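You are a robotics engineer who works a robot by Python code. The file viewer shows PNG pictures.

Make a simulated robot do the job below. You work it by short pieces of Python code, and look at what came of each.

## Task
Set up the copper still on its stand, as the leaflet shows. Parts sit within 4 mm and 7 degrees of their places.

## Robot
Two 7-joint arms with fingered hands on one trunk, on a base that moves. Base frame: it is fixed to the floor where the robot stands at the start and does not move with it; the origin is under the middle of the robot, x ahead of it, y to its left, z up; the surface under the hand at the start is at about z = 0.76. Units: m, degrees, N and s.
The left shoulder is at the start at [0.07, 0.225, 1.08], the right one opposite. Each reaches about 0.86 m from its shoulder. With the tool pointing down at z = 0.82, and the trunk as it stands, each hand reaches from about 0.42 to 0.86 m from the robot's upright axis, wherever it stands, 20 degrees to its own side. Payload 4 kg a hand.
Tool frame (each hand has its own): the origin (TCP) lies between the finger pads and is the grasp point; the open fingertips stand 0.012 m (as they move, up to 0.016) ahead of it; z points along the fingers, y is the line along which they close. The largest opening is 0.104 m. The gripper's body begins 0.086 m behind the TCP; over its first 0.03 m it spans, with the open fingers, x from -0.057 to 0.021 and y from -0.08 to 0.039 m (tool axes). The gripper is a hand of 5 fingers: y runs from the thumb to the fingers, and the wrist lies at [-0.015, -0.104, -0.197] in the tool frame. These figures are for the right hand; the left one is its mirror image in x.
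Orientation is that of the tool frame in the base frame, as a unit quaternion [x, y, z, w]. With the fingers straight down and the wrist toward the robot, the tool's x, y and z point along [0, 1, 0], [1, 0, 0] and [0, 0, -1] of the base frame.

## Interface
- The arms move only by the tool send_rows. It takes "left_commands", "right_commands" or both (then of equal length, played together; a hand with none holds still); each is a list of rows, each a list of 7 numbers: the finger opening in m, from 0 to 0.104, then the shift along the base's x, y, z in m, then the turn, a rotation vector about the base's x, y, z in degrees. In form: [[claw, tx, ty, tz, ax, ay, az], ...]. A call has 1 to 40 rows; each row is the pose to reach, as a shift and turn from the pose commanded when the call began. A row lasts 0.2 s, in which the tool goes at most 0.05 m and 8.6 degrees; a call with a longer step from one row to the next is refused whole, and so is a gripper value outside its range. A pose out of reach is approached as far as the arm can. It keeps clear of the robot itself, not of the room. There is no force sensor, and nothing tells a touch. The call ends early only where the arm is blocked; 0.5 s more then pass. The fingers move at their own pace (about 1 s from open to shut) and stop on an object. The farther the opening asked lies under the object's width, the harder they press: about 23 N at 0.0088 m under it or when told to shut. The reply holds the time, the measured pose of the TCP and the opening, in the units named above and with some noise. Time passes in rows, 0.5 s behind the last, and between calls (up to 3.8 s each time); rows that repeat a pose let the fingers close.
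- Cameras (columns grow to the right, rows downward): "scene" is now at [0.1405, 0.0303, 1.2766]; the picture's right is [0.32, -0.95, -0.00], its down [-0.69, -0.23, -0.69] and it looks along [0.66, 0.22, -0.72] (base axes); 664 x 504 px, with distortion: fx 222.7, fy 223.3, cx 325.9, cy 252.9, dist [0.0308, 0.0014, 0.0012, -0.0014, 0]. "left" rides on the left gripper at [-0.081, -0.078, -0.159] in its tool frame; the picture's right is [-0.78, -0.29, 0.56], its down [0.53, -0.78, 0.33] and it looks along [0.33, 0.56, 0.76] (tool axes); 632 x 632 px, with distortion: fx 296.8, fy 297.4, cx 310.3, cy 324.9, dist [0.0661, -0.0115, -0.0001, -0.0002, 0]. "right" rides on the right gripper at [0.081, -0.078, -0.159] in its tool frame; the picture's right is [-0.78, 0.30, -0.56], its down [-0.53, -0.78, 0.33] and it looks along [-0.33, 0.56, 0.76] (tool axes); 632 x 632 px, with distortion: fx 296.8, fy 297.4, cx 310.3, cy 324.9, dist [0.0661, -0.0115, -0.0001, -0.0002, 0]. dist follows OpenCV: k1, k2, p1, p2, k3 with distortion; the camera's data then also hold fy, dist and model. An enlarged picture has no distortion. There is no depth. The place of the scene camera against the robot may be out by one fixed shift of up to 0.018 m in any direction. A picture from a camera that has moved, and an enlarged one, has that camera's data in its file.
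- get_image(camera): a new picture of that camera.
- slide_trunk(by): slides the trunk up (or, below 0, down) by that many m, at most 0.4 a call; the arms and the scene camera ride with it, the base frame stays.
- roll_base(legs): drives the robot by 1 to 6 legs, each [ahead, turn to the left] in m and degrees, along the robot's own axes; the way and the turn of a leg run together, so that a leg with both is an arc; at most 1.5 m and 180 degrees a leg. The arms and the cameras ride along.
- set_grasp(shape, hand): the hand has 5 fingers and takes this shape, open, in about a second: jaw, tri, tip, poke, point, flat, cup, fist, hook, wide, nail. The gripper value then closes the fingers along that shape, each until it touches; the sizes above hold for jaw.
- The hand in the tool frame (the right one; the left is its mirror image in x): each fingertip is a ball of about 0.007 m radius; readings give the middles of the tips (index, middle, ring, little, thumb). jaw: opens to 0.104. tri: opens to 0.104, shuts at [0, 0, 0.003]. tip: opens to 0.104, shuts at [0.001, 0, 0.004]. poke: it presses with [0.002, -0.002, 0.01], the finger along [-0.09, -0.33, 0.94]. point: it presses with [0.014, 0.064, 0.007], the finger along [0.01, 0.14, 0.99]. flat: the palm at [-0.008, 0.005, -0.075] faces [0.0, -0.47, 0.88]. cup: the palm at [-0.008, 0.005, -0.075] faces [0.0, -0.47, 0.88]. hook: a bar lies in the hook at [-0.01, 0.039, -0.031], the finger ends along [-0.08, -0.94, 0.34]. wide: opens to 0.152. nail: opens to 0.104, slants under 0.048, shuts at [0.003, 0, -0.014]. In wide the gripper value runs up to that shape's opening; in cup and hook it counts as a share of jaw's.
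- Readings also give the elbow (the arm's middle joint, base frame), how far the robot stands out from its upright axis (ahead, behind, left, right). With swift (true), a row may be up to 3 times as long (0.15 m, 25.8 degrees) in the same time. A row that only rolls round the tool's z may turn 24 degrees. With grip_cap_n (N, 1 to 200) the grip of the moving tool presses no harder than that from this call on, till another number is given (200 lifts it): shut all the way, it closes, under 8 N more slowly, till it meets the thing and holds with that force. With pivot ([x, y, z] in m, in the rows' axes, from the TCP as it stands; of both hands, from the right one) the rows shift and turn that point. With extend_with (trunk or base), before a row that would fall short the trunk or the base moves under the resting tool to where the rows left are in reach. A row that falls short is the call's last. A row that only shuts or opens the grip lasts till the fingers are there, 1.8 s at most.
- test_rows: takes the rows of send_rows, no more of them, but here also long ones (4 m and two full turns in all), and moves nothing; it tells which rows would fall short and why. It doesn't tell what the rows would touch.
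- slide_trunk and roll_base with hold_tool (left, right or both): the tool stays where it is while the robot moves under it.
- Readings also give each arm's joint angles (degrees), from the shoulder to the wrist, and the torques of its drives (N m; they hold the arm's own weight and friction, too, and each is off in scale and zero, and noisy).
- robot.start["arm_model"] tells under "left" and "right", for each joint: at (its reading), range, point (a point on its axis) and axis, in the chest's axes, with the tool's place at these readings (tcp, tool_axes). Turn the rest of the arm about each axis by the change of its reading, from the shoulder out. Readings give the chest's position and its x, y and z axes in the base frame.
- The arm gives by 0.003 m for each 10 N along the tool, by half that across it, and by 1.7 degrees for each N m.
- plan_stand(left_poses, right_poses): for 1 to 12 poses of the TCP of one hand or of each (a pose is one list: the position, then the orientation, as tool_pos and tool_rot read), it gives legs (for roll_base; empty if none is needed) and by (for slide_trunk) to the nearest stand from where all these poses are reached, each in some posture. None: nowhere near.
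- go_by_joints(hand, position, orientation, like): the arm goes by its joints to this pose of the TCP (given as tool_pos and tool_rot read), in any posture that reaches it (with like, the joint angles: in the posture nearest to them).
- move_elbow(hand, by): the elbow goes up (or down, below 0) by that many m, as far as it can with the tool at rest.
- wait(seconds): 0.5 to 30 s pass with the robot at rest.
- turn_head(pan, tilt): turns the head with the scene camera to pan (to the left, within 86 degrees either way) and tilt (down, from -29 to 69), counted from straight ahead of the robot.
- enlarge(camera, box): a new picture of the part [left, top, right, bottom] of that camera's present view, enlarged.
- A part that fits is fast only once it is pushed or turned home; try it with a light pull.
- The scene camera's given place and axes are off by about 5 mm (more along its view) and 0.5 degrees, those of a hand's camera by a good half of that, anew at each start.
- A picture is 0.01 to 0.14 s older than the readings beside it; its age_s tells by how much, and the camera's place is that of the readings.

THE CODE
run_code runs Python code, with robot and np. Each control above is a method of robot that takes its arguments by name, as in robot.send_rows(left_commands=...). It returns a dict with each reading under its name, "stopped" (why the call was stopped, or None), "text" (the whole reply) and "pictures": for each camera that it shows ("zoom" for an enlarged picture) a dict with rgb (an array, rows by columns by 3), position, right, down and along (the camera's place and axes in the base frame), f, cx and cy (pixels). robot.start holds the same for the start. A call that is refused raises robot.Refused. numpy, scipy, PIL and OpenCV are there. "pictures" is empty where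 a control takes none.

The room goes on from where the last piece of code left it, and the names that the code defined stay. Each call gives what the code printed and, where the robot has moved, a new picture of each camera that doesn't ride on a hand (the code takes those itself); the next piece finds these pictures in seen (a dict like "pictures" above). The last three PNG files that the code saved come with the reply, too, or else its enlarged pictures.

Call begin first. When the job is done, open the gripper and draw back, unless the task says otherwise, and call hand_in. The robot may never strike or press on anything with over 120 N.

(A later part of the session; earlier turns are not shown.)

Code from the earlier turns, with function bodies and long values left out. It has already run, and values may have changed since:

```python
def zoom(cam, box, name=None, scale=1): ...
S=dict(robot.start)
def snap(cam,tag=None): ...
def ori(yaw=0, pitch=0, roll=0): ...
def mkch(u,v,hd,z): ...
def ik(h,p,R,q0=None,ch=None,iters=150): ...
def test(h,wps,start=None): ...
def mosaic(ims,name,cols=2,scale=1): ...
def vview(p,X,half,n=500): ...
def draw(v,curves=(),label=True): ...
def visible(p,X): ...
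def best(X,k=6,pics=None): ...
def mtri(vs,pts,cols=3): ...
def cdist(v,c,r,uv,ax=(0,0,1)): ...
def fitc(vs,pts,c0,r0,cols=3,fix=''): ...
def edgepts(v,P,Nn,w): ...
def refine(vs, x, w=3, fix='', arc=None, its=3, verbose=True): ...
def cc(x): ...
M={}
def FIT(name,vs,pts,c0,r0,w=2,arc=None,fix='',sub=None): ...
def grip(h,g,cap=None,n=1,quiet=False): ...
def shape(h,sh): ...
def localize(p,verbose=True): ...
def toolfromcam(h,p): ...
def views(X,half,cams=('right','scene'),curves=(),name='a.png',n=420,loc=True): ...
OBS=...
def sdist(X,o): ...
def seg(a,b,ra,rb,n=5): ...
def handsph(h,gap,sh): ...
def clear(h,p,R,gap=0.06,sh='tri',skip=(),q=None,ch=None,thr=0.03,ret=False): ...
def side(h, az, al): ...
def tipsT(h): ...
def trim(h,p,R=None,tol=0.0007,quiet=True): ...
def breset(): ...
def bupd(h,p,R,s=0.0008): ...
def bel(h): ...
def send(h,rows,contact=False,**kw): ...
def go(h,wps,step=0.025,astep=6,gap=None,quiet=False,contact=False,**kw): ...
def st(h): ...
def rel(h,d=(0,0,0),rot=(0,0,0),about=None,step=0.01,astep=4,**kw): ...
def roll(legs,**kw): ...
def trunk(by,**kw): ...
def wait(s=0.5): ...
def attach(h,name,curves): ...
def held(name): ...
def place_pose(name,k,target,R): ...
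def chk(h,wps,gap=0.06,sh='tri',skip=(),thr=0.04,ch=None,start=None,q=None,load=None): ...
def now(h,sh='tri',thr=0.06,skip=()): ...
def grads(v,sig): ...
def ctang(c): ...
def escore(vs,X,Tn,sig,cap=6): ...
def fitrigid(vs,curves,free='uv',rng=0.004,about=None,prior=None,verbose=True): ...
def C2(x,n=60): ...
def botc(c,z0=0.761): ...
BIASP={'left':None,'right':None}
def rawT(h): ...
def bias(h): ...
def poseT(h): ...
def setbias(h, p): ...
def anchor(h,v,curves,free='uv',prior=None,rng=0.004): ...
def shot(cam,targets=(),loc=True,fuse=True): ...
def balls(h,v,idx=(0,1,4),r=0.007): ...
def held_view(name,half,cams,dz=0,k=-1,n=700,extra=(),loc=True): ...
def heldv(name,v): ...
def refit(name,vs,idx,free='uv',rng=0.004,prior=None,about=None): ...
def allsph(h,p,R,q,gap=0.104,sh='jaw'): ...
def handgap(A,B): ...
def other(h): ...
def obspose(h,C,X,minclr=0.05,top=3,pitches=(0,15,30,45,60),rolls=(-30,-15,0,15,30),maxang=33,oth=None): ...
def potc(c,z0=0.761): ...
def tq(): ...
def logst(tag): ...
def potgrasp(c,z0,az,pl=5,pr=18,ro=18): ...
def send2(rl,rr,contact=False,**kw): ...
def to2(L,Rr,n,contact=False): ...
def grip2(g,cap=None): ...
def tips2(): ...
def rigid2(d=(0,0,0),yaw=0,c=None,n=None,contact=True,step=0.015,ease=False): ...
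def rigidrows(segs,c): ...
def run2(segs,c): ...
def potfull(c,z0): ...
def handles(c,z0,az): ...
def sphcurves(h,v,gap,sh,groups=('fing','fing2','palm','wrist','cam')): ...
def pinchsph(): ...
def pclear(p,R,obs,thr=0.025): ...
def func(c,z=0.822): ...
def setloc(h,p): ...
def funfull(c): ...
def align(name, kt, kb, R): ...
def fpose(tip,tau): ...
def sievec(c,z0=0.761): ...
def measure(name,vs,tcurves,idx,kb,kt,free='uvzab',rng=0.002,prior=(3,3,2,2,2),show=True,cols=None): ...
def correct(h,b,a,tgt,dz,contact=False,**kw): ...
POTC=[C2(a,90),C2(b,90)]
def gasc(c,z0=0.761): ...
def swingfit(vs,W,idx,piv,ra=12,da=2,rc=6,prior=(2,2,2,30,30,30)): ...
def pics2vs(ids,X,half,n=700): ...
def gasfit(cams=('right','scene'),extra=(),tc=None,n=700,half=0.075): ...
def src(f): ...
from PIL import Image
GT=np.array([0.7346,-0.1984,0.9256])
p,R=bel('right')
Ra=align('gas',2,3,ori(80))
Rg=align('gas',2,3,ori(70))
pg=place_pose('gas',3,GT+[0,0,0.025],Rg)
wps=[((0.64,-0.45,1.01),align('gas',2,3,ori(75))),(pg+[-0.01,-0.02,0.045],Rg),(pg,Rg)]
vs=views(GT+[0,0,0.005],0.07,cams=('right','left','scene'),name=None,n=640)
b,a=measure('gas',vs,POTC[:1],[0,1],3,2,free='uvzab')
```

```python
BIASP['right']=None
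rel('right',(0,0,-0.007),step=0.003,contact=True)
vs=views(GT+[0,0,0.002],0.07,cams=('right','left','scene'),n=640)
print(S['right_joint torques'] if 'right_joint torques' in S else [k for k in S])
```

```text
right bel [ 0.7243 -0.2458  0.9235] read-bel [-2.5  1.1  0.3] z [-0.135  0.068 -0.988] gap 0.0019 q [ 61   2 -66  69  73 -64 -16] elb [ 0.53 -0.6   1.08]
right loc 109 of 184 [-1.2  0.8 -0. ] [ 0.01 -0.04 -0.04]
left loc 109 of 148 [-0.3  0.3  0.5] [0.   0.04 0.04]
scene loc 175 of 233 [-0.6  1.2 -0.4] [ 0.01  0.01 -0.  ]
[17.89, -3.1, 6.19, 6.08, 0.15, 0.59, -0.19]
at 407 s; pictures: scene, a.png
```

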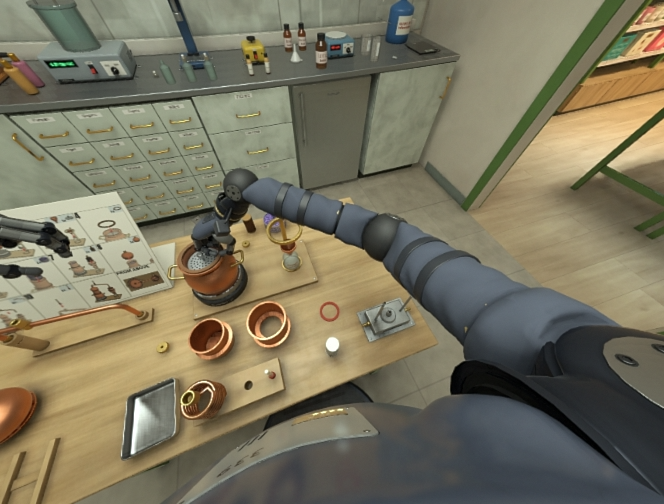

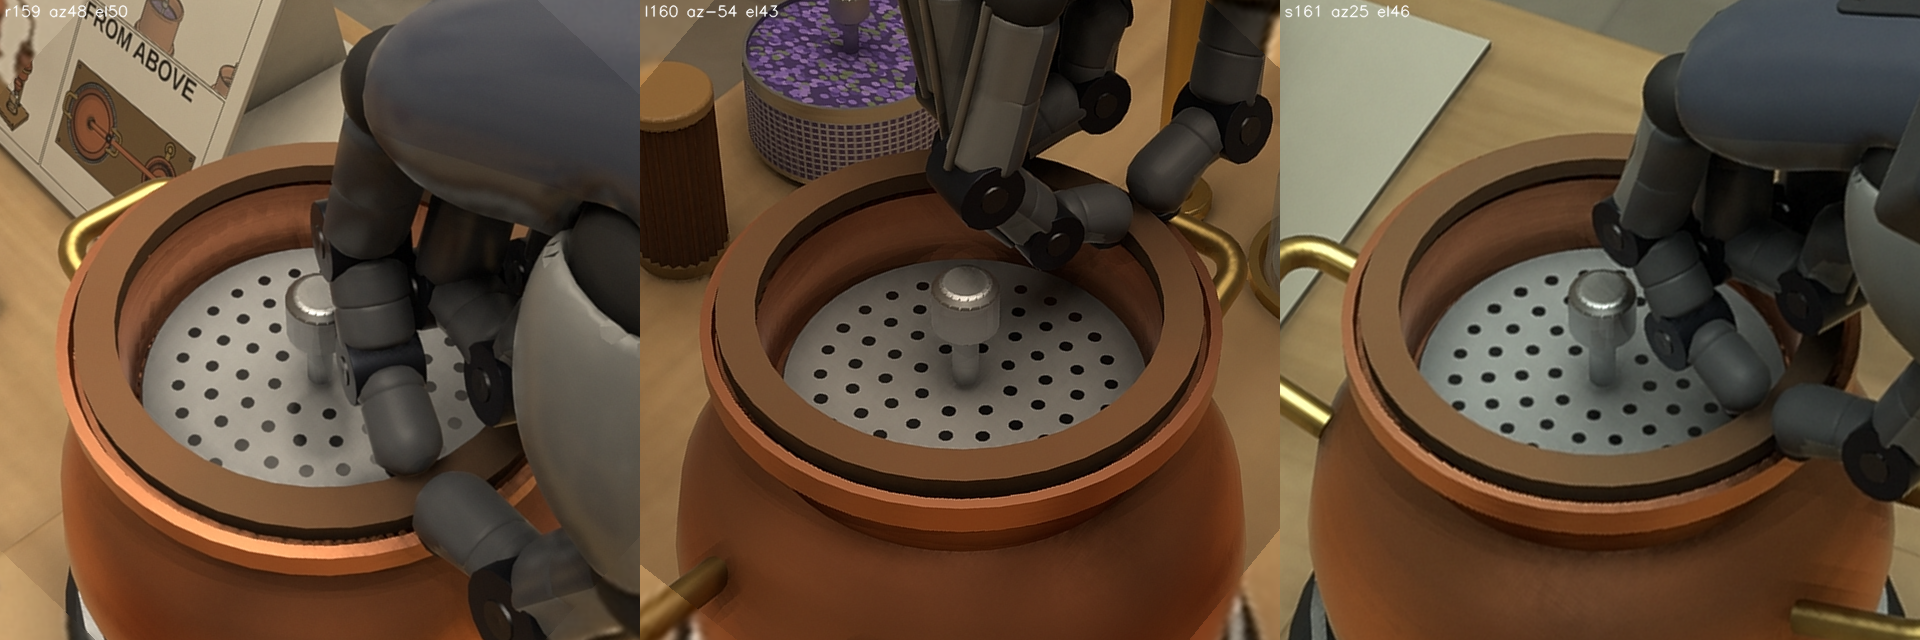

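```python
rel('right',(0,0,-0.001),step=0.003,contact=True)
grip('right',0.009); grip('right',0.015)
vs=views(GT+[0,0,0.002],0.07,cams=('right','left','scene'),n=640)
```

```text
right bel [ 0.7235 -0.2453  0.9222] read-bel [-1.7  0.6  1.7] z [-0.135  0.068 -0.988] gap 0.0019 q [ 61   2 -66  69  73 -64 -16] elb [ 0.53 -0.6   1.08]
gap 0.0094 [[0.0029, 0.012, -0.0129], [-0.0091, -0.0041, -0.0492], [-0.0252, -0.0077, -0.0572], [-0.036, -0.0076, -0.0641], [0.003, -0.0131, -0.0145]]
gap 0.0145 [[0.0034, 0.0153, -0.013], [-0.0089, -0.0044, -0.0473], [-0.0246, -0.0086, -0.0549], [-0.0354, -0.0078, -0.0621], [0.0016, -0.0153, -0.0149]]
right loc 111 of 173 [-0.7  0.7  1.2] [ 0.01 -0.03 -0.01]
left loc 100 of 138 [-0.2  0.2  0.3] [-0.    0.04  0.05]
scene loc 177 of 243 [-0.6  1.3 -0.5] [ 0.02  0.02 -0.  ]
at 409 s; pictures: scene, a.png
```

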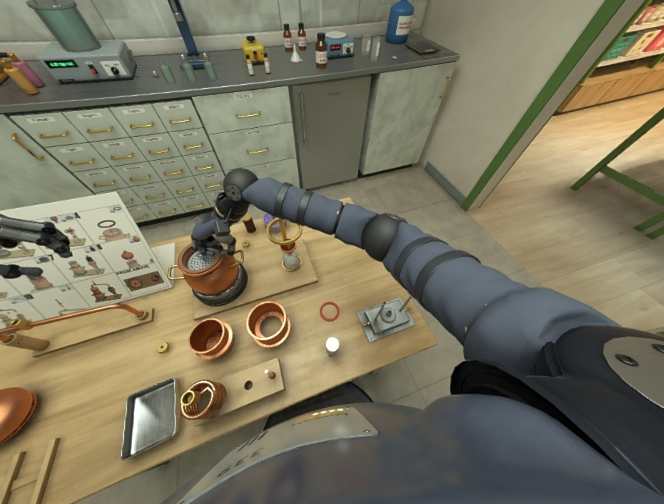

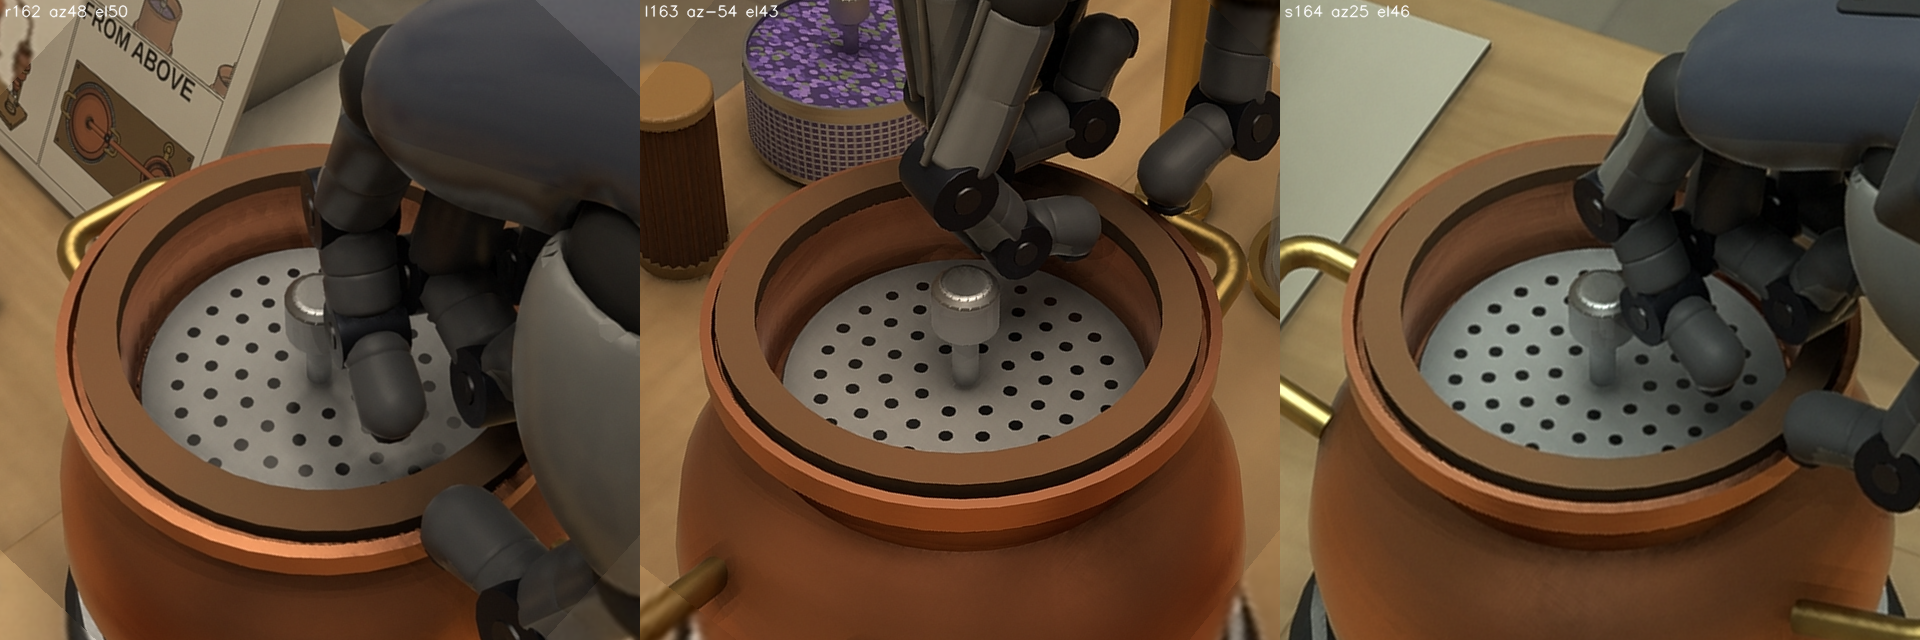

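```python
rel('right',(0,0,0.02),step=0.005); rel('right',(-0.02,-0.06,0.06),step=0.02)
BIASP['right']=None; breset()
vs=views(GT+[0,0,0.002],0.07,cams=('right','left','scene'),n=640,name=None)
gc=gasc(GT[:2],GT[2]); print([c.mean(0) for c in gc]); print(len(POTC),[ (c.mean(0).round(4), np.linalg.norm(c[0]-c.mean(0)).round(4)) for c in POTC])
xo=refine(vs,[GT[0],GT[1],0.930,0.0528],w=5); xi=refine(vs,[GT[0],GT[1],0.930,0.0443],w=5); xl=refine(vs,[GT[0],GT[1],0.9286,0.0556],w=4)
mosaic([draw(v,[C2(xo),C2(xi),C2(xl)]) for v in vs],'a.png',3)
```

```text
right bel [ 0.7229 -0.245   0.9424] read-bel [-1.6  0.1 -0. ] z [-0.135  0.066 -0.989] gap 0.0146 q [ 62   2 -65  71  73 -66 -15] elb [ 0.53 -0.6   1.08]
right bel [ 0.699  -0.3048  1.004 ] read-bel [0. 0. 0.] z [-0.134  0.068 -0.989] gap 0.015 q [ 64  13 -60  86  77 -74  -9] elb [ 0.53 -0.66  1.1 ]
right loc 122 of 195 [ 0.5 -0.4 -0.2] [ 0.06 -0.01 -0.06]
left loc 101 of 146 [-0.8  0.9  0.7] [0.02 0.04 0.02]
scene loc 160 of 226 [-0.6  1.3 -0.5] [0.02 0.02 0.  ]
[array([ 0.7346, -0.1984,  0.93  ]), array([ 0.7346, -0.1984,  0.93  ])]
2 [(array([ 0.7346, -0.1984,  0.9256]), np.float64(0.0449)), (array([ 0.7346, -0.1984,  0.9286]), np.float64(0.0569))]
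ref [ 0.7353 -0.1988  0.9319  0.0527] inl 0.46
ref [ 0.7354 -0.1988  0.9319  0.0442] inl 0.65
ref [ 0.7357 -0.1988  0.9279  0.0558] inl 0.32
at 412 s; pictures: scene, a.png
```

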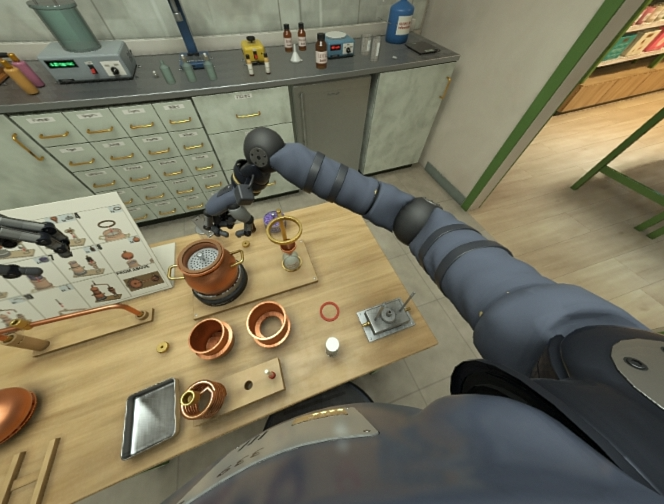

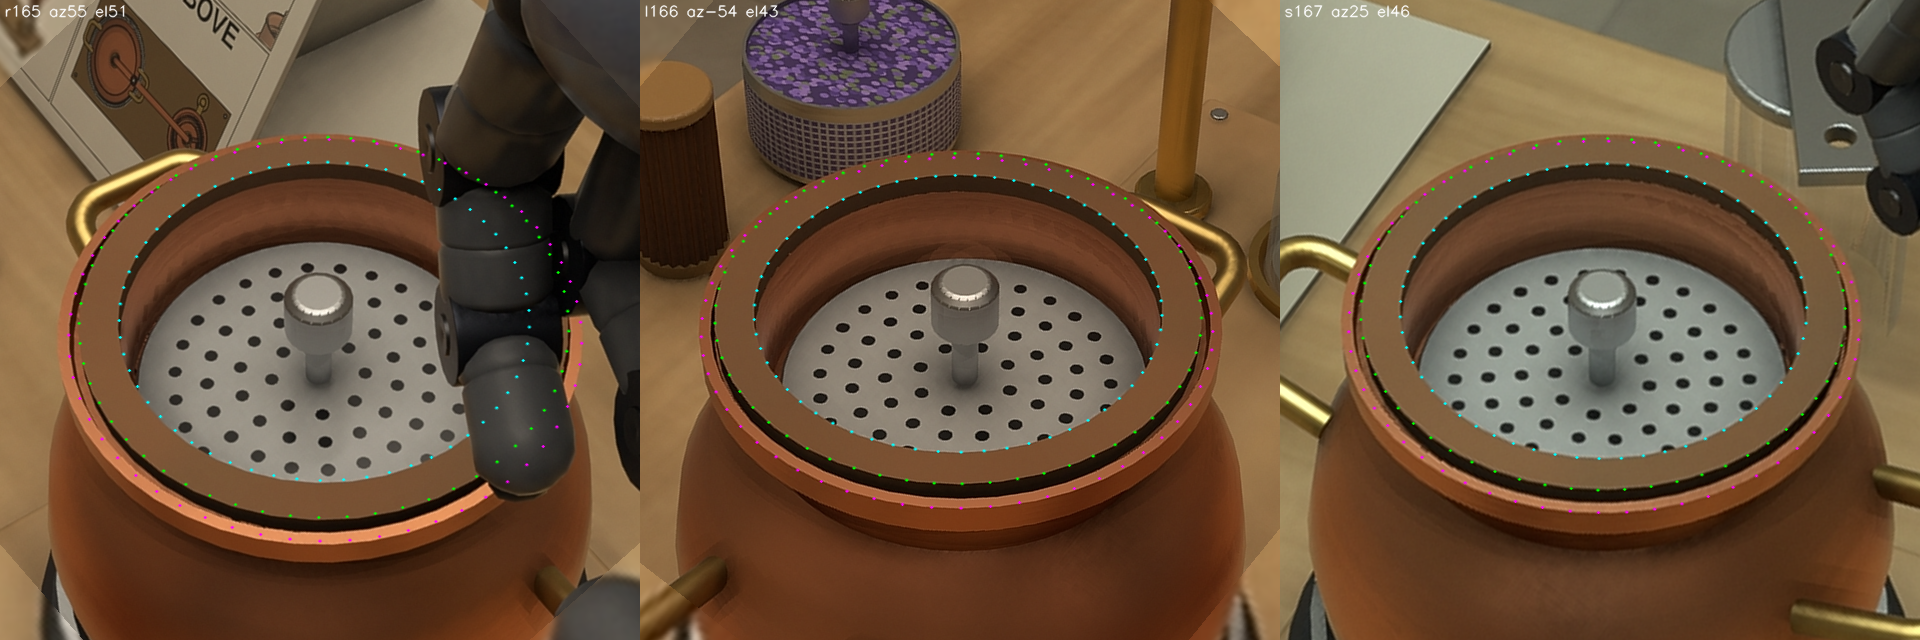

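```python
pics=[v['pic'] for v in vs]
V=[vview(p,GT+[0,0,0.002],0.065,1100) for p in pics]
for nm,x0 in dict(lipo=[0.7353,-0.1988,0.929,0.0569],lipi=[0.7353,-0.1988,0.929,0.0543],gi=[0.7353,-0.1988,0.9319,0.0442],go=[0.7353,-0.1988,0.9319,0.0527]).items():
    print(nm,end=' '); refine(V,x0,w=5)
print('gi bottom',end=' '); refine(V,[0.7353,-0.1988,0.9275,0.0442],w=4,arc='far',fix='uvr')
x,F=fitrigid(V,[C2([0.7353,-0.1988,0.9319,0.0442]),C2([0.7353,-0.1988,0.9319,0.0527])],'uvzab',0)
Image.fromarray(V[1]['rgb']).save('a.png')
Image.fromarray(vview(pics[2],GT+[-0.045,-0.02,0.002],0.03,900)['rgb']).save('b.png')
```

```text
lipo ref [ 0.7347 -0.1988  0.9298  0.0568] inl 0.42
lipi ref [ 0.7347 -0.1986  0.9299  0.0541] inl 0.33
gi ref [ 0.7354 -0.1988  0.9319  0.0442] inl 0.54
go ref [ 0.7354 -0.1988  0.9319  0.0527] inl 0.32
gi bottom ref [ 0.7353 -0.1988  0.9271  0.0442] inl 0.28
fit uvzab [ 0.1  -0.16 -0.19 -0.06 -0.06] score 0.560 (was 0.535)
at 412 s; pictures: a.png, b.png
```

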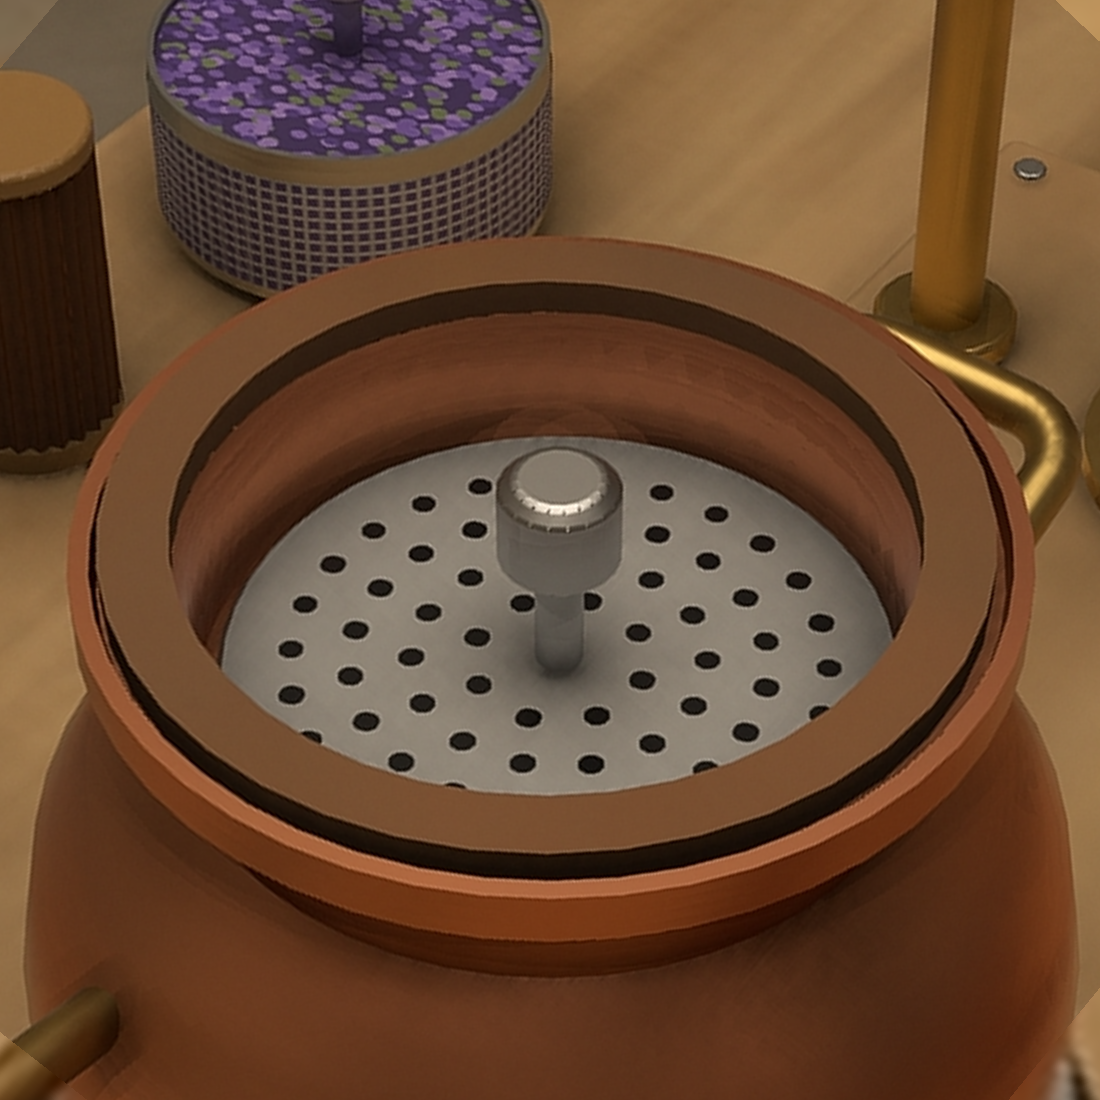

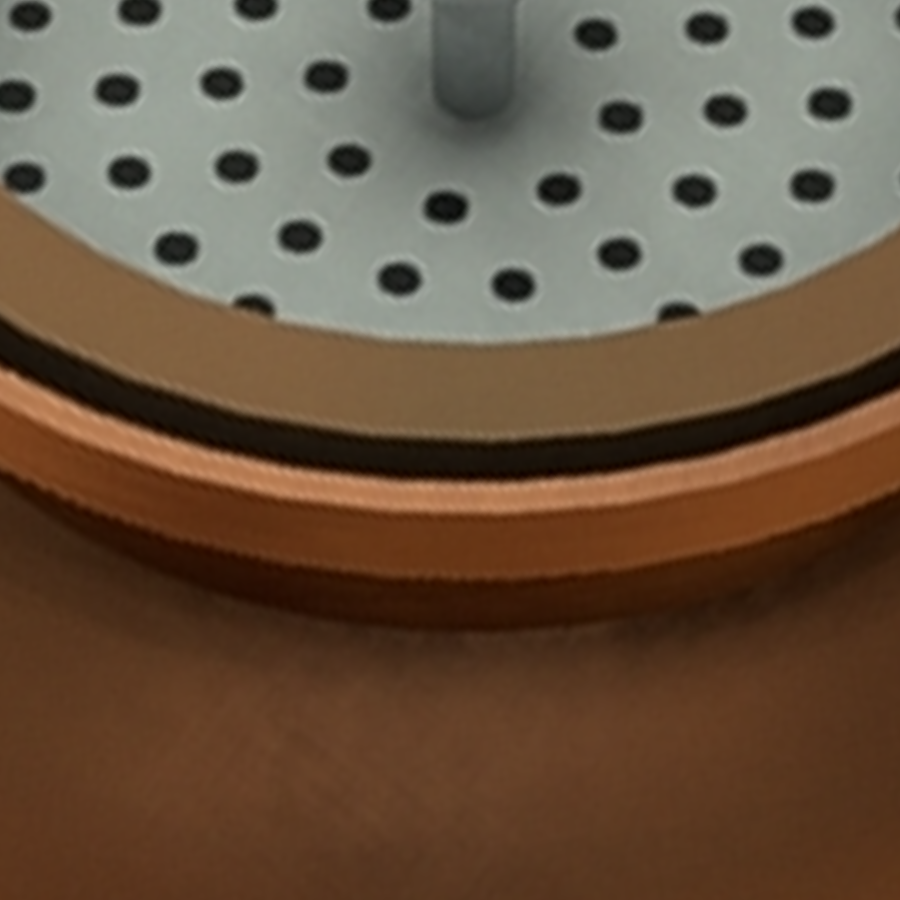

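```python
M['gas_now']=np.array([0.7353,-0.1988,0.9312]); OBS['pot']=(0.7346,-0.1984,0.069,0.81,0.932)
import os,glob
print(sorted(glob.glob('*.png')), os.getcwd())
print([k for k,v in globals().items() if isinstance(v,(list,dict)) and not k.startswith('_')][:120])
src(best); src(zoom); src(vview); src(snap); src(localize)
```

```text
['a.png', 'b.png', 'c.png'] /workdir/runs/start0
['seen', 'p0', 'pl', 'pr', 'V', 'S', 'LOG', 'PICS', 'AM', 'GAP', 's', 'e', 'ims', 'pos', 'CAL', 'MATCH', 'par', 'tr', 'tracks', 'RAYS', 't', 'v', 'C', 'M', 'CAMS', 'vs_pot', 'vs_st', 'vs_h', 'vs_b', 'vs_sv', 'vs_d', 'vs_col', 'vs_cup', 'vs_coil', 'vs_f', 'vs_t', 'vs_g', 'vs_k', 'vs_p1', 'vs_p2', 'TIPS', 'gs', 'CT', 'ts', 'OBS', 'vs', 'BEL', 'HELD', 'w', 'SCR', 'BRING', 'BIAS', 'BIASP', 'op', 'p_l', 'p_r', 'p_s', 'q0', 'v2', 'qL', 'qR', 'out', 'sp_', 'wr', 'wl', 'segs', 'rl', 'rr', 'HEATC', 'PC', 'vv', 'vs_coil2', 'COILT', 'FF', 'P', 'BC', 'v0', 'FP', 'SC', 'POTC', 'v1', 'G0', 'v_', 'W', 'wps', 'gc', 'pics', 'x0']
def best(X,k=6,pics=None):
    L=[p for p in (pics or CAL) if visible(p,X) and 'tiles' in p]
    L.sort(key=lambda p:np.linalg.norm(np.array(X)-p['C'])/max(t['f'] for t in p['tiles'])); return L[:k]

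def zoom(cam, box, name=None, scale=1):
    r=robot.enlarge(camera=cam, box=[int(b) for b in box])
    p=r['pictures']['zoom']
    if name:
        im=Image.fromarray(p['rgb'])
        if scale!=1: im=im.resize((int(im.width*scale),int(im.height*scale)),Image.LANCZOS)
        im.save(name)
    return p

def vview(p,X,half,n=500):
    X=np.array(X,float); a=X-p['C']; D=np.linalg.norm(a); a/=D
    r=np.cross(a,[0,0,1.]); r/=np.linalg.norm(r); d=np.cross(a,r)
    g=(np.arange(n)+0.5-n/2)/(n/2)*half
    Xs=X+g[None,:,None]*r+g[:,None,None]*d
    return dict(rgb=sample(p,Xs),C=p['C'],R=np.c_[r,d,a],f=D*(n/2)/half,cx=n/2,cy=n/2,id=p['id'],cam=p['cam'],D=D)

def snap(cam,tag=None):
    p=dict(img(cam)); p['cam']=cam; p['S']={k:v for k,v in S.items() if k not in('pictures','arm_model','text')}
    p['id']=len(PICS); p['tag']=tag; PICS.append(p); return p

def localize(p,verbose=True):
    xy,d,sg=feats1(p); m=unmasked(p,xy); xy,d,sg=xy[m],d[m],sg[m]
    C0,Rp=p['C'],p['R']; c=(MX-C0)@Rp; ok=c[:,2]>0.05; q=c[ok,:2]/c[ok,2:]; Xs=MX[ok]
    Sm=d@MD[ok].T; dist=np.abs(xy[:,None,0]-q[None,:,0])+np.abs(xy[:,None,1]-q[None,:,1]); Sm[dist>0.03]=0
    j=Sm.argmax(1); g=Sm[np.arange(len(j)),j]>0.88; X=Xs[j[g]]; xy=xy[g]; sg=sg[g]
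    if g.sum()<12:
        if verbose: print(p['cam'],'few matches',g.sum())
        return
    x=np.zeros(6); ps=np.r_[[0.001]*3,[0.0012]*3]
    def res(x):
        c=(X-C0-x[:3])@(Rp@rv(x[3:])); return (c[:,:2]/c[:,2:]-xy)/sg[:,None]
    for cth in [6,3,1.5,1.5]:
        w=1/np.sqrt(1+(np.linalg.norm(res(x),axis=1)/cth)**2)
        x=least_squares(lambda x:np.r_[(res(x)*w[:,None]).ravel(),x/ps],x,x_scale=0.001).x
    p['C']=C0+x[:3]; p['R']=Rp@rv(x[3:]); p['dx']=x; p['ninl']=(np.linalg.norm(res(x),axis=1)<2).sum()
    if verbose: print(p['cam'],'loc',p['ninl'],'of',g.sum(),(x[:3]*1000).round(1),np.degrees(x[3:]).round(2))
at 412 s; pictures: none, as the robot has not moved
```

```python
L=best((0.85,0.17,0.9),6)
for p in L: print(p['id'],p['cam'],p['C'].round(2),len(p['tiles']))
vv=[vview(p,(0.85,0.17,0.89),0.24,1500) for p in L[:2]]
Image.fromarray(vv[0]['rgb']).save('a.png'); Image.fromarray(vv[1]['rgb']).save('b.png')
```

```text
24 left [0.52 0.1  1.22] 4
21 left [0.44 0.04 1.22] 4
26 left [0.39 0.18 1.17] 4
17 right [ 0.4  -0.27  1.18] 4
14 right [ 0.49 -0.35  1.23] 4
15 right [ 0.53 -0.39  1.22] 4
at 412 s; pictures: a.png, b.png
```

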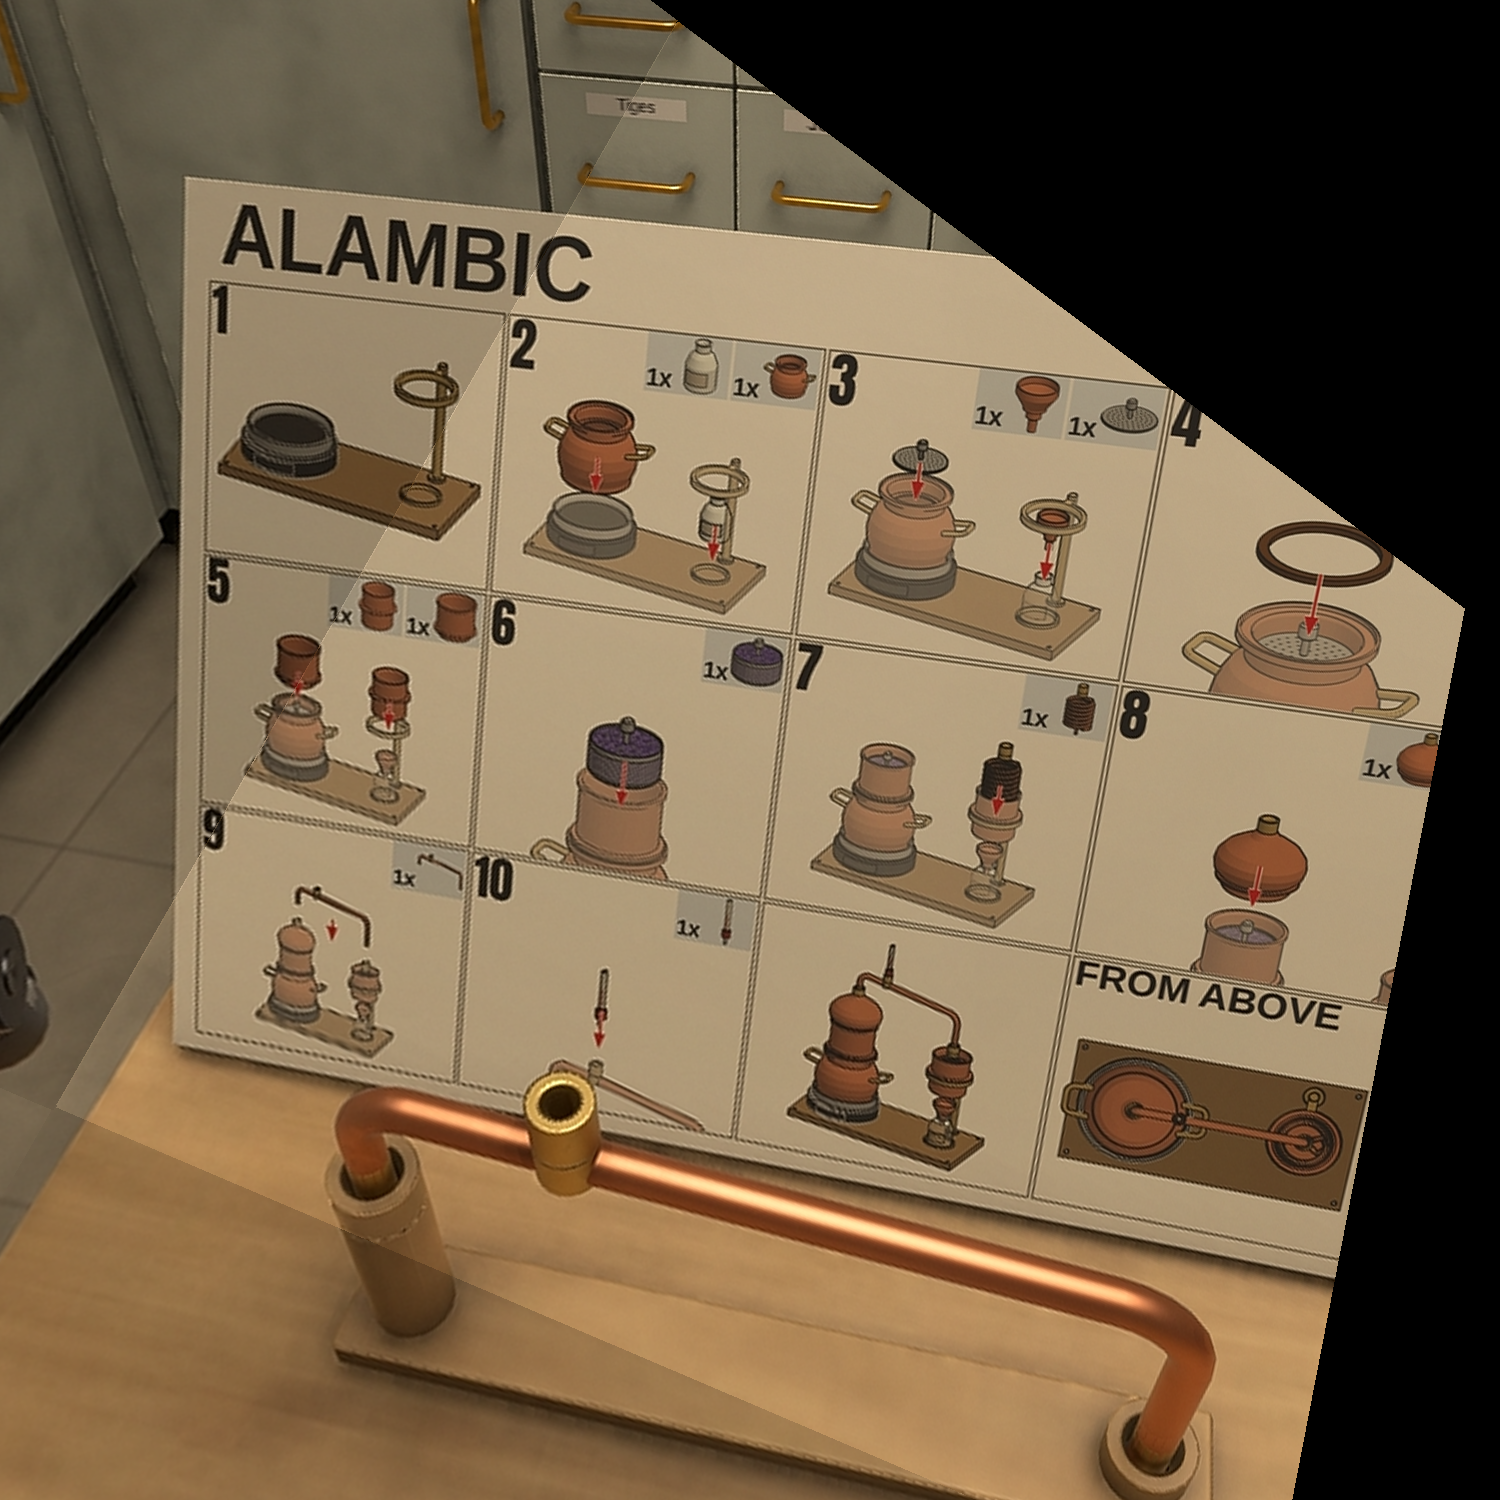

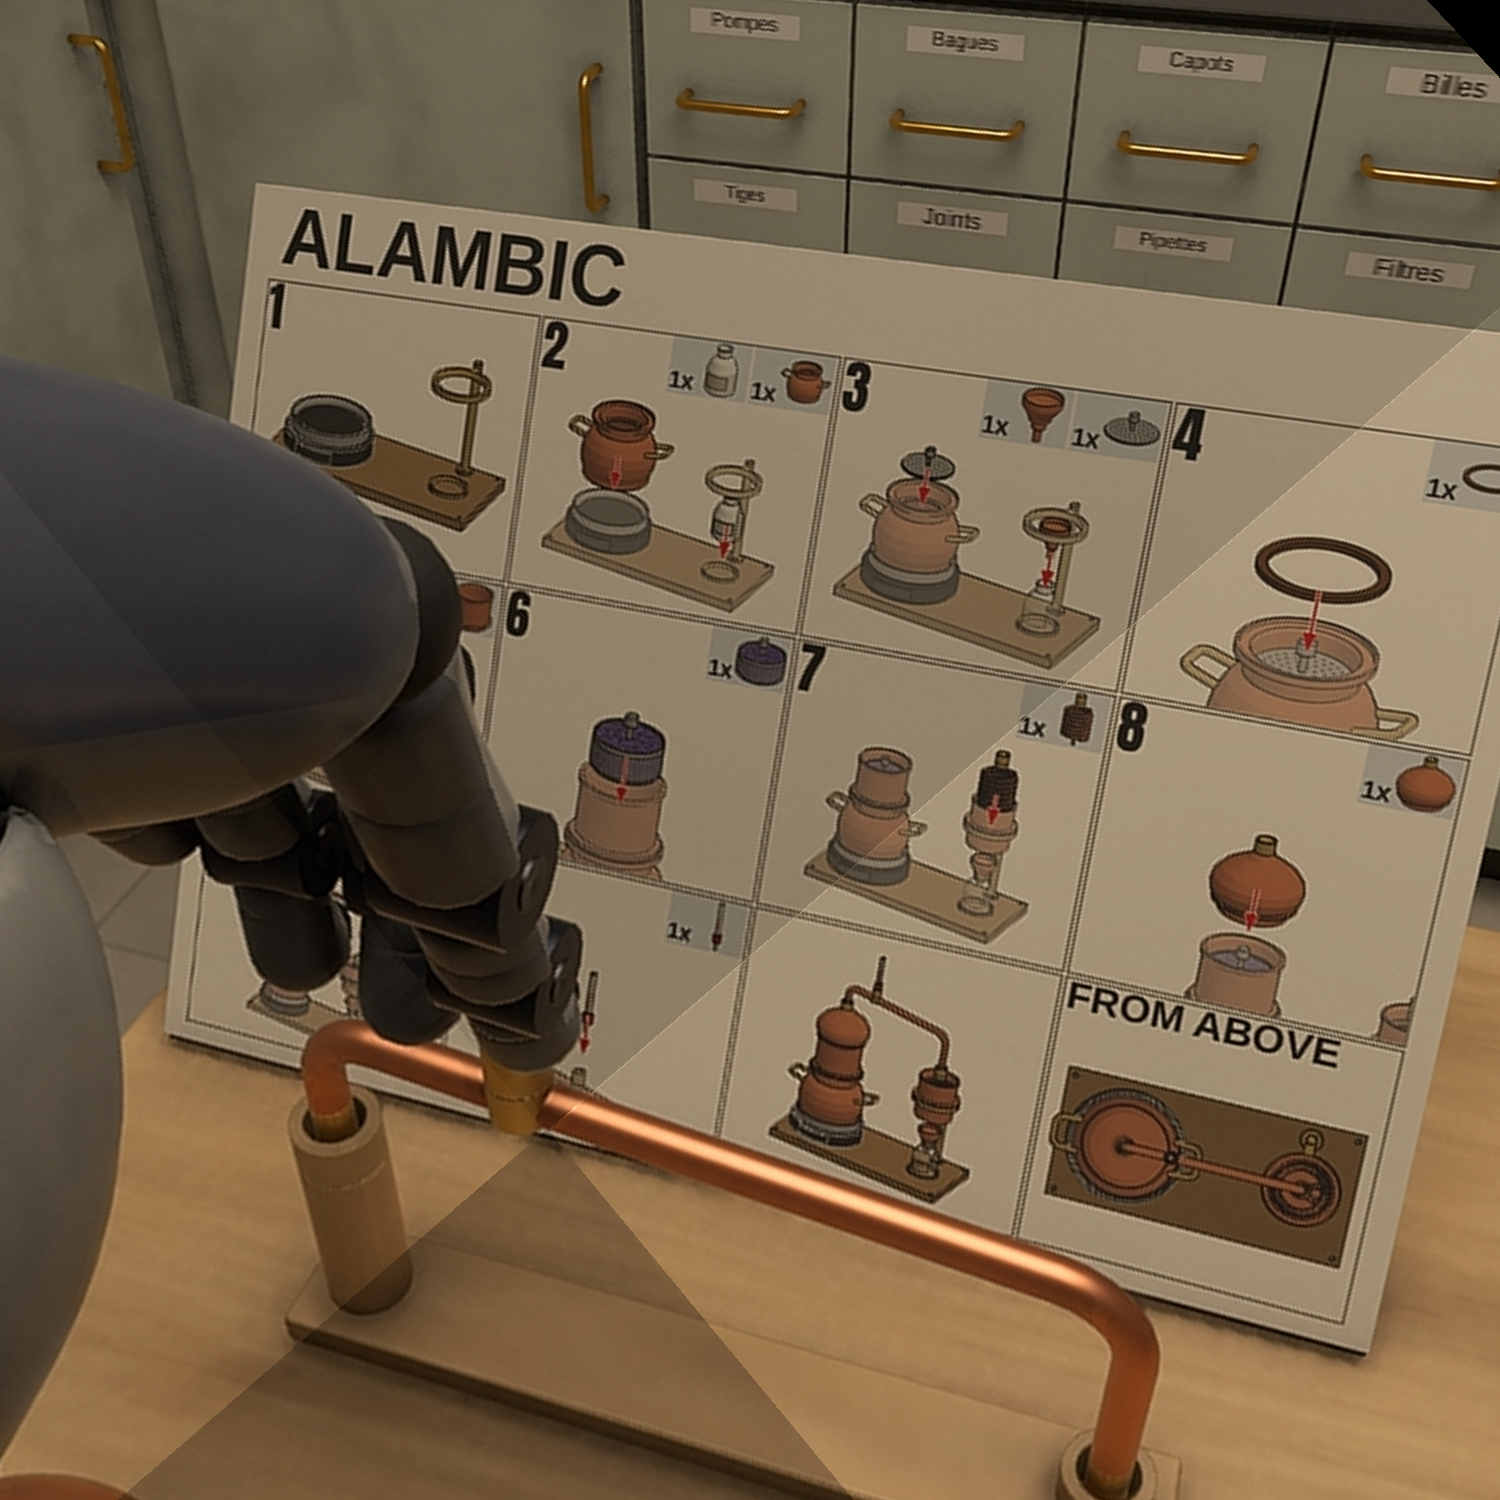

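```python
BK=np.array([0.9327,-0.4093,0.8258])
res=[]
for yaw in [-30,-15,0,15,30,45,90]:
    for pit in [-10,0,10]:
        for ro in [0,10,20]:
            R=ori(yaw,pit,ro); p=BK+[0,0,-0.006]-R@[0,0,0.004]
            out,q,e=clear('right',p,R,0.04,'tri',skip=('basket','table'),thr=0.08,ret=True)
            res.append((out[0][0] if out else 99,yaw,pit,ro,round(e,4),q.round(0),out[:3]))
res.sort(key=lambda r:-r[0])
for r in res[:25]: print(r)
```

```text
(43, 30, -10, 20, np.float64(0.0795), array([ 65.,  -2., -66.,  20.,  85., -53., -17.]), [(43, 'bfilter', 'fing'), (43, 'ring', 'fore'), (49, 'post', 'fore')])
(39, 45, 0, 20, np.float64(0.0851), array([ 63.,  -1., -56.,  20.,  89., -56., -42.]), [(39, 'bfilter', 'fing'), (46, 'post', 'cam'), (47, 'ring', 'fore')])
(38, 15, -10, 20, np.float64(0.0569), array([ 66.,  -2., -73.,  20.,  85., -46.,   1.]), [(38, 'ring', 'fore'), (43, 'post', 'fore'), (48, 'bfilter', 'fing')])
(37, 30, -10, 10, np.float64(0.0666), array([ 67.,  -3., -75.,  20.,  83., -50., -14.]), [(37, 'post', 'fore'), (39, 'ring', 'fore'), (40, 'bfilter', 'fing')])
(37, 45, -10, 20, np.float64(0.1009), array([ 66.,  -2., -63.,  20.,  86., -61., -32.]), [(37, 'bfilter', 'fing'), (49, 'ring', 'fore'), (55, 'post', 'fore')])
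(37, 90, 10, 0, np.float64(0.1008), array([  69.,   -7.,  -51.,    3.,   96.,  -71., -101.]), [(37, 'bfilter', 'fing2'), (60, 'ring', 'fore'), (72, 'post', 'cam')])
(35, 0, -10, 20, np.float64(0.0344), array([ 68.,  -3., -83.,  20.,  84., -41.,  23.]), [(35, 'post', 'fore'), (35, 'ring', 'fore'), (55, 'bfilter', 'fing')])
(35, 30, 0, 20, np.float64(0.0579), array([ 63.,  -1., -60.,  20.,  89., -46., -27.]), [(35, 'post', 'cam'), (39, 'ring', 'fore'), (43, 'bfilter', 'fing')])
(35, 90, 10, 10, np.float64(0.0964), array([ 64.,   2., -53.,  24.,  94., -68., -85.]), [(35, 'bfilter', 'fing2'), (74, 'ring', 'fore')])
(34, 45, -10, 10, np.float64(0.0832), array([ 67.,  -3., -69.,  20.,  84., -56., -32.]), [(34, 'bfilter', 'fing'), (43, 'post', 'fore'), (43, 'ring', 'fore')])
(34, 45, 10, 20, np.float64(0.0724), array([ 60.,  -1., -47.,  20.,  92., -53., -53.]), [(34, 'post', 'cam'), (40, 'bfilter', 'fing'), (45, 'ring', 'cam')])
(34, 90, 10, 20, np.float64(0.1518), array([ 65.,   1., -55.,  21.,  97., -82., -80.]), [(34, 'bfilter', 'fing2'), (76, 'ring', 'fore')])
(33, 15, 0, 20, np.float64(0.0283), array([ 65.,  -1., -71.,  20.,  89., -37.,  -7.]), [(33, 'post', 'cam'), (34, 'ring', 'fore'), (48, 'bfilter', 'fing')])
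(32, 15, 0, 10, np.float64(0.0103), array([ 68.,  -7., -79.,  12.,  84., -35.,  -4.]), [(32, 'post', 'wrist'), (34, 'ring', 'fore'), (48, 'bfilter', 'fing')])
(32, 90, 0, 0, np.float64(0.075), array([ 66.,  -0., -61.,  24.,  90., -62., -84.]), [(32, 'bfilter', 'fing2'), (53, 'post', 'cam'), (62, 'ring', 'cam')])
(31, 15, -10, 10, np.float64(0.0507), array([ 69.,  -4., -83.,  20.,  82., -45.,   6.]), [(31, 'post', 'fore'), (36, 'ring', 'fore'), (48, 'bfilter', 'fing')])
(30, 45, -10, 0, np.float64(0.0649), array([ 68.,  -5., -77.,  20.,  82., -50., -31.]), [(30, 'post', 'cam'), (31, 'bfilter', 'fing'), (38, 'ring', 'fore')])
(30, 90, 0, 10, np.float64(0.1255), array([ 66.,  -2., -60.,  21.,  90., -75., -80.]), [(30, 'bfilter', 'fing2'), (64, 'ring', 'fore'), (69, 'post', 'fore')])
(29, -30, -10, 0, np.float64(0.0453), array([ 69., -11., -79.,  20.,  41., -62.,  68.]), [(29, 'post', 'fore'), (39, 'ring', 'fore'), (63, 'bfilter', 'fing')])
(28, 90, 0, 20, np.float64(0.1521), array([ 67.,  -1., -60.,  20.,  91., -82., -75.]), [(28, 'bfilter', 'fing2'), (72, 'ring', 'fore'), (78, 'post', 'fore')])
(27, 0, -10, 0, np.float64(0.0336), array([ 72.,  -6., -97.,  23.,  70., -46.,  36.]), [(27, 'post', 'fore'), (40, 'ring', 'fore'), (54, 'bfilter', 'fing')])
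(27, 30, -10, 0, np.float64(0.0544), array([ 69.,  -5., -85.,  20.,  81., -46., -10.]), [(27, 'post', 'fore'), (36, 'ring', 'fore'), (37, 'bfilter', 'fing')])
(26, 0, -10, 10, np.float64(0.0371), array([ 70.,  -5., -91.,  20.,  78., -44.,  29.]), [(26, 'post', 'fore'), (35, 'ring', 'fore'), (55, 'bfilter', 'fing')])
(25, -15, -10, 0, np.float64(0.0384), array([ 70., -18., -85.,   3.,  58., -50.,  42.]), [(25, 'post', 'fore'), (38, 'ring', 'fore'), (62, 'bfilter', 'fing')])
(25, 90, -10, 0, np.float64(0.1004), array([ 68.,  -4., -67.,  21.,  85., -68., -79.]), [(25, 'bfilter', 'fing2'), (39, 'post', 'cam'), (53, 'ring', 'fore')])
at 412 s; pictures: none, as the robot has not moved
```

```python
print({k:S[k] for k in S if 'out' in k or 'stand' in k})
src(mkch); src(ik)
for hd,z in [(-4,1.23),(15,1.23),(25,1.23),(15,1.30)]:
    ch=mkch(0.185,-0.3525,hd,z); res=[]
    for yaw in [0,15,30,45,75,90]:
        for pit in [0,10]:
            for ro in [0,10,20,30]:
                R=ori(yaw,pit,ro); p=BK+[0,0,-0.006]-R@[0,0,0.004]
                out,q,e=clear('right',p,R,0.04,'tri',skip=('basket','table'),thr=0.08,ret=True,ch=ch)
                if e<0.002: res.append((out[0][0] if out else 99,yaw,pit,ro,q.round(0).astype(int).tolist(),out[:3]))
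    res.sort(key=lambda r:-r[0]); print(hd,z)
    for r in res[:6]: print('  ',r)
```

```text
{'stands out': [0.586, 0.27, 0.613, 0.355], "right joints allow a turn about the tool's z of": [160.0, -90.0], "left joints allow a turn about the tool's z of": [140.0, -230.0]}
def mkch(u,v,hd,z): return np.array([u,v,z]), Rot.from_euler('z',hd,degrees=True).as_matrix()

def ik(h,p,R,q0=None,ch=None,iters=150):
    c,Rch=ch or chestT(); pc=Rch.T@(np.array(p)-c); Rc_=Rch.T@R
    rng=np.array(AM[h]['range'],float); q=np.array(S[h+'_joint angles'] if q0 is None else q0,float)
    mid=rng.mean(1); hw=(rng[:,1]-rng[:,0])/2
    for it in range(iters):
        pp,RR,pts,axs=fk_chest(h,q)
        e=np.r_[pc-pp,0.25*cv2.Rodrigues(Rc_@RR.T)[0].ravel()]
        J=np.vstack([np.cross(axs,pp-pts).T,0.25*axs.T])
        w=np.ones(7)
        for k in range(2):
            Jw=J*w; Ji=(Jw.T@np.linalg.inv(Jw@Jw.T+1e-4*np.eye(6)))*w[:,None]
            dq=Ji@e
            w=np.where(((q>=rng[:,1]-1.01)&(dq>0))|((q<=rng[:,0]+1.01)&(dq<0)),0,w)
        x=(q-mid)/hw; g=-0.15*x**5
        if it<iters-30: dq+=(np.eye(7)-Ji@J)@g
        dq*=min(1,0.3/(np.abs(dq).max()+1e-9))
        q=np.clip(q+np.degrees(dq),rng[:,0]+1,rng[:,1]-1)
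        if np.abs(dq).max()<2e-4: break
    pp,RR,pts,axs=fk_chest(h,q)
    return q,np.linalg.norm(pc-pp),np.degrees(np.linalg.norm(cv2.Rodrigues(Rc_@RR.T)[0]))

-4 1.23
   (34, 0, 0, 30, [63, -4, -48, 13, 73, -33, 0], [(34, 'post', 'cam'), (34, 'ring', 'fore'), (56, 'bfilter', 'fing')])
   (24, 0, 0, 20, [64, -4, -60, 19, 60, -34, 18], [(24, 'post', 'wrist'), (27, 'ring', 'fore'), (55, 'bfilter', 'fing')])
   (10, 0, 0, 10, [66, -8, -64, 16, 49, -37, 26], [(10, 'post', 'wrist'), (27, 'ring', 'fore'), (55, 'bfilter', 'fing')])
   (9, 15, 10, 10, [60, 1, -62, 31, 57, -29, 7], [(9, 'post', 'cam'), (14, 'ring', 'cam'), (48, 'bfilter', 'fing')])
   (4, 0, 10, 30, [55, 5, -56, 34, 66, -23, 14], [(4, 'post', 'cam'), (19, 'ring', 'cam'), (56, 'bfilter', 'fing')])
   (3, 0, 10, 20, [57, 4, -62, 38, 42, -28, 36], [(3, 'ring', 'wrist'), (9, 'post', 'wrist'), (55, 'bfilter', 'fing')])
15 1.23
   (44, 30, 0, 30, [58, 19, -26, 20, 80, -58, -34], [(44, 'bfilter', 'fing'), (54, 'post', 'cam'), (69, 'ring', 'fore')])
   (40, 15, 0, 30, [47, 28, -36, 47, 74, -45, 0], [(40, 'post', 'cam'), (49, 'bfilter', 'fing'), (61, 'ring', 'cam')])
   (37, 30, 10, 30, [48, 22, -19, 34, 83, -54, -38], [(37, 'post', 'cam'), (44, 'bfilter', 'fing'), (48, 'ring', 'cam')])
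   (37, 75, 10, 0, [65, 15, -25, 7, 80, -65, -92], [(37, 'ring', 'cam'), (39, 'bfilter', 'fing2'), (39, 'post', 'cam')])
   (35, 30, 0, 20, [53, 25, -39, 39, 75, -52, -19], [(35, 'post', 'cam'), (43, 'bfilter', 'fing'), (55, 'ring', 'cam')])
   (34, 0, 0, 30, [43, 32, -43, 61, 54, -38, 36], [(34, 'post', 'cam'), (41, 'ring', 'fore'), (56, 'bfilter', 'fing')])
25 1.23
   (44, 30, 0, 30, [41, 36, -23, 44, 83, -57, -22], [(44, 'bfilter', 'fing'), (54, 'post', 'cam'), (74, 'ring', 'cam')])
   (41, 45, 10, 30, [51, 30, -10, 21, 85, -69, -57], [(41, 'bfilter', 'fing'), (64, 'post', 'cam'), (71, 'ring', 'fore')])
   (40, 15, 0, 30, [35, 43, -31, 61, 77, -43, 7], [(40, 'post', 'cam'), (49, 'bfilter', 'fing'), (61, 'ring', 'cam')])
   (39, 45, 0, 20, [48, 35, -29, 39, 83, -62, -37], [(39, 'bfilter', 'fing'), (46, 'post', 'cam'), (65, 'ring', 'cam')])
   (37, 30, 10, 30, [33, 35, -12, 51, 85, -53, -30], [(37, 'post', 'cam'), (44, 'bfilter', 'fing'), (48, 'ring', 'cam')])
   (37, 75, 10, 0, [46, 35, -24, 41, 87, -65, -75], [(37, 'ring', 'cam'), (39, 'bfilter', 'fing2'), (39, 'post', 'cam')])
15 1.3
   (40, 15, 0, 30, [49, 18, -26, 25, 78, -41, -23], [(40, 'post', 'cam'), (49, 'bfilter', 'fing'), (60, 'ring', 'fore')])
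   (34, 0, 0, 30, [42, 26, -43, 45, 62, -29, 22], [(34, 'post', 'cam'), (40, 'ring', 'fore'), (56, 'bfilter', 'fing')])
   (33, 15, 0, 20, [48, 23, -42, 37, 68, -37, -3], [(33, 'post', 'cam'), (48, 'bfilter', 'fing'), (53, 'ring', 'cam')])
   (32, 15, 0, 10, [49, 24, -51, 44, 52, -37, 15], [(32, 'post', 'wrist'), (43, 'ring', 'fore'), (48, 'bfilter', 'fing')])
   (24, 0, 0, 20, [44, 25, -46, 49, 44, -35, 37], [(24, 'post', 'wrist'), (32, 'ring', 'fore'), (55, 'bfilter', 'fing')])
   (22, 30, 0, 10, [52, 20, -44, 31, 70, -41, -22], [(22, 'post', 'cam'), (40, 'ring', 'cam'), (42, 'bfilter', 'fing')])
at 412 s; pictures: none, as the robot has not moved
```

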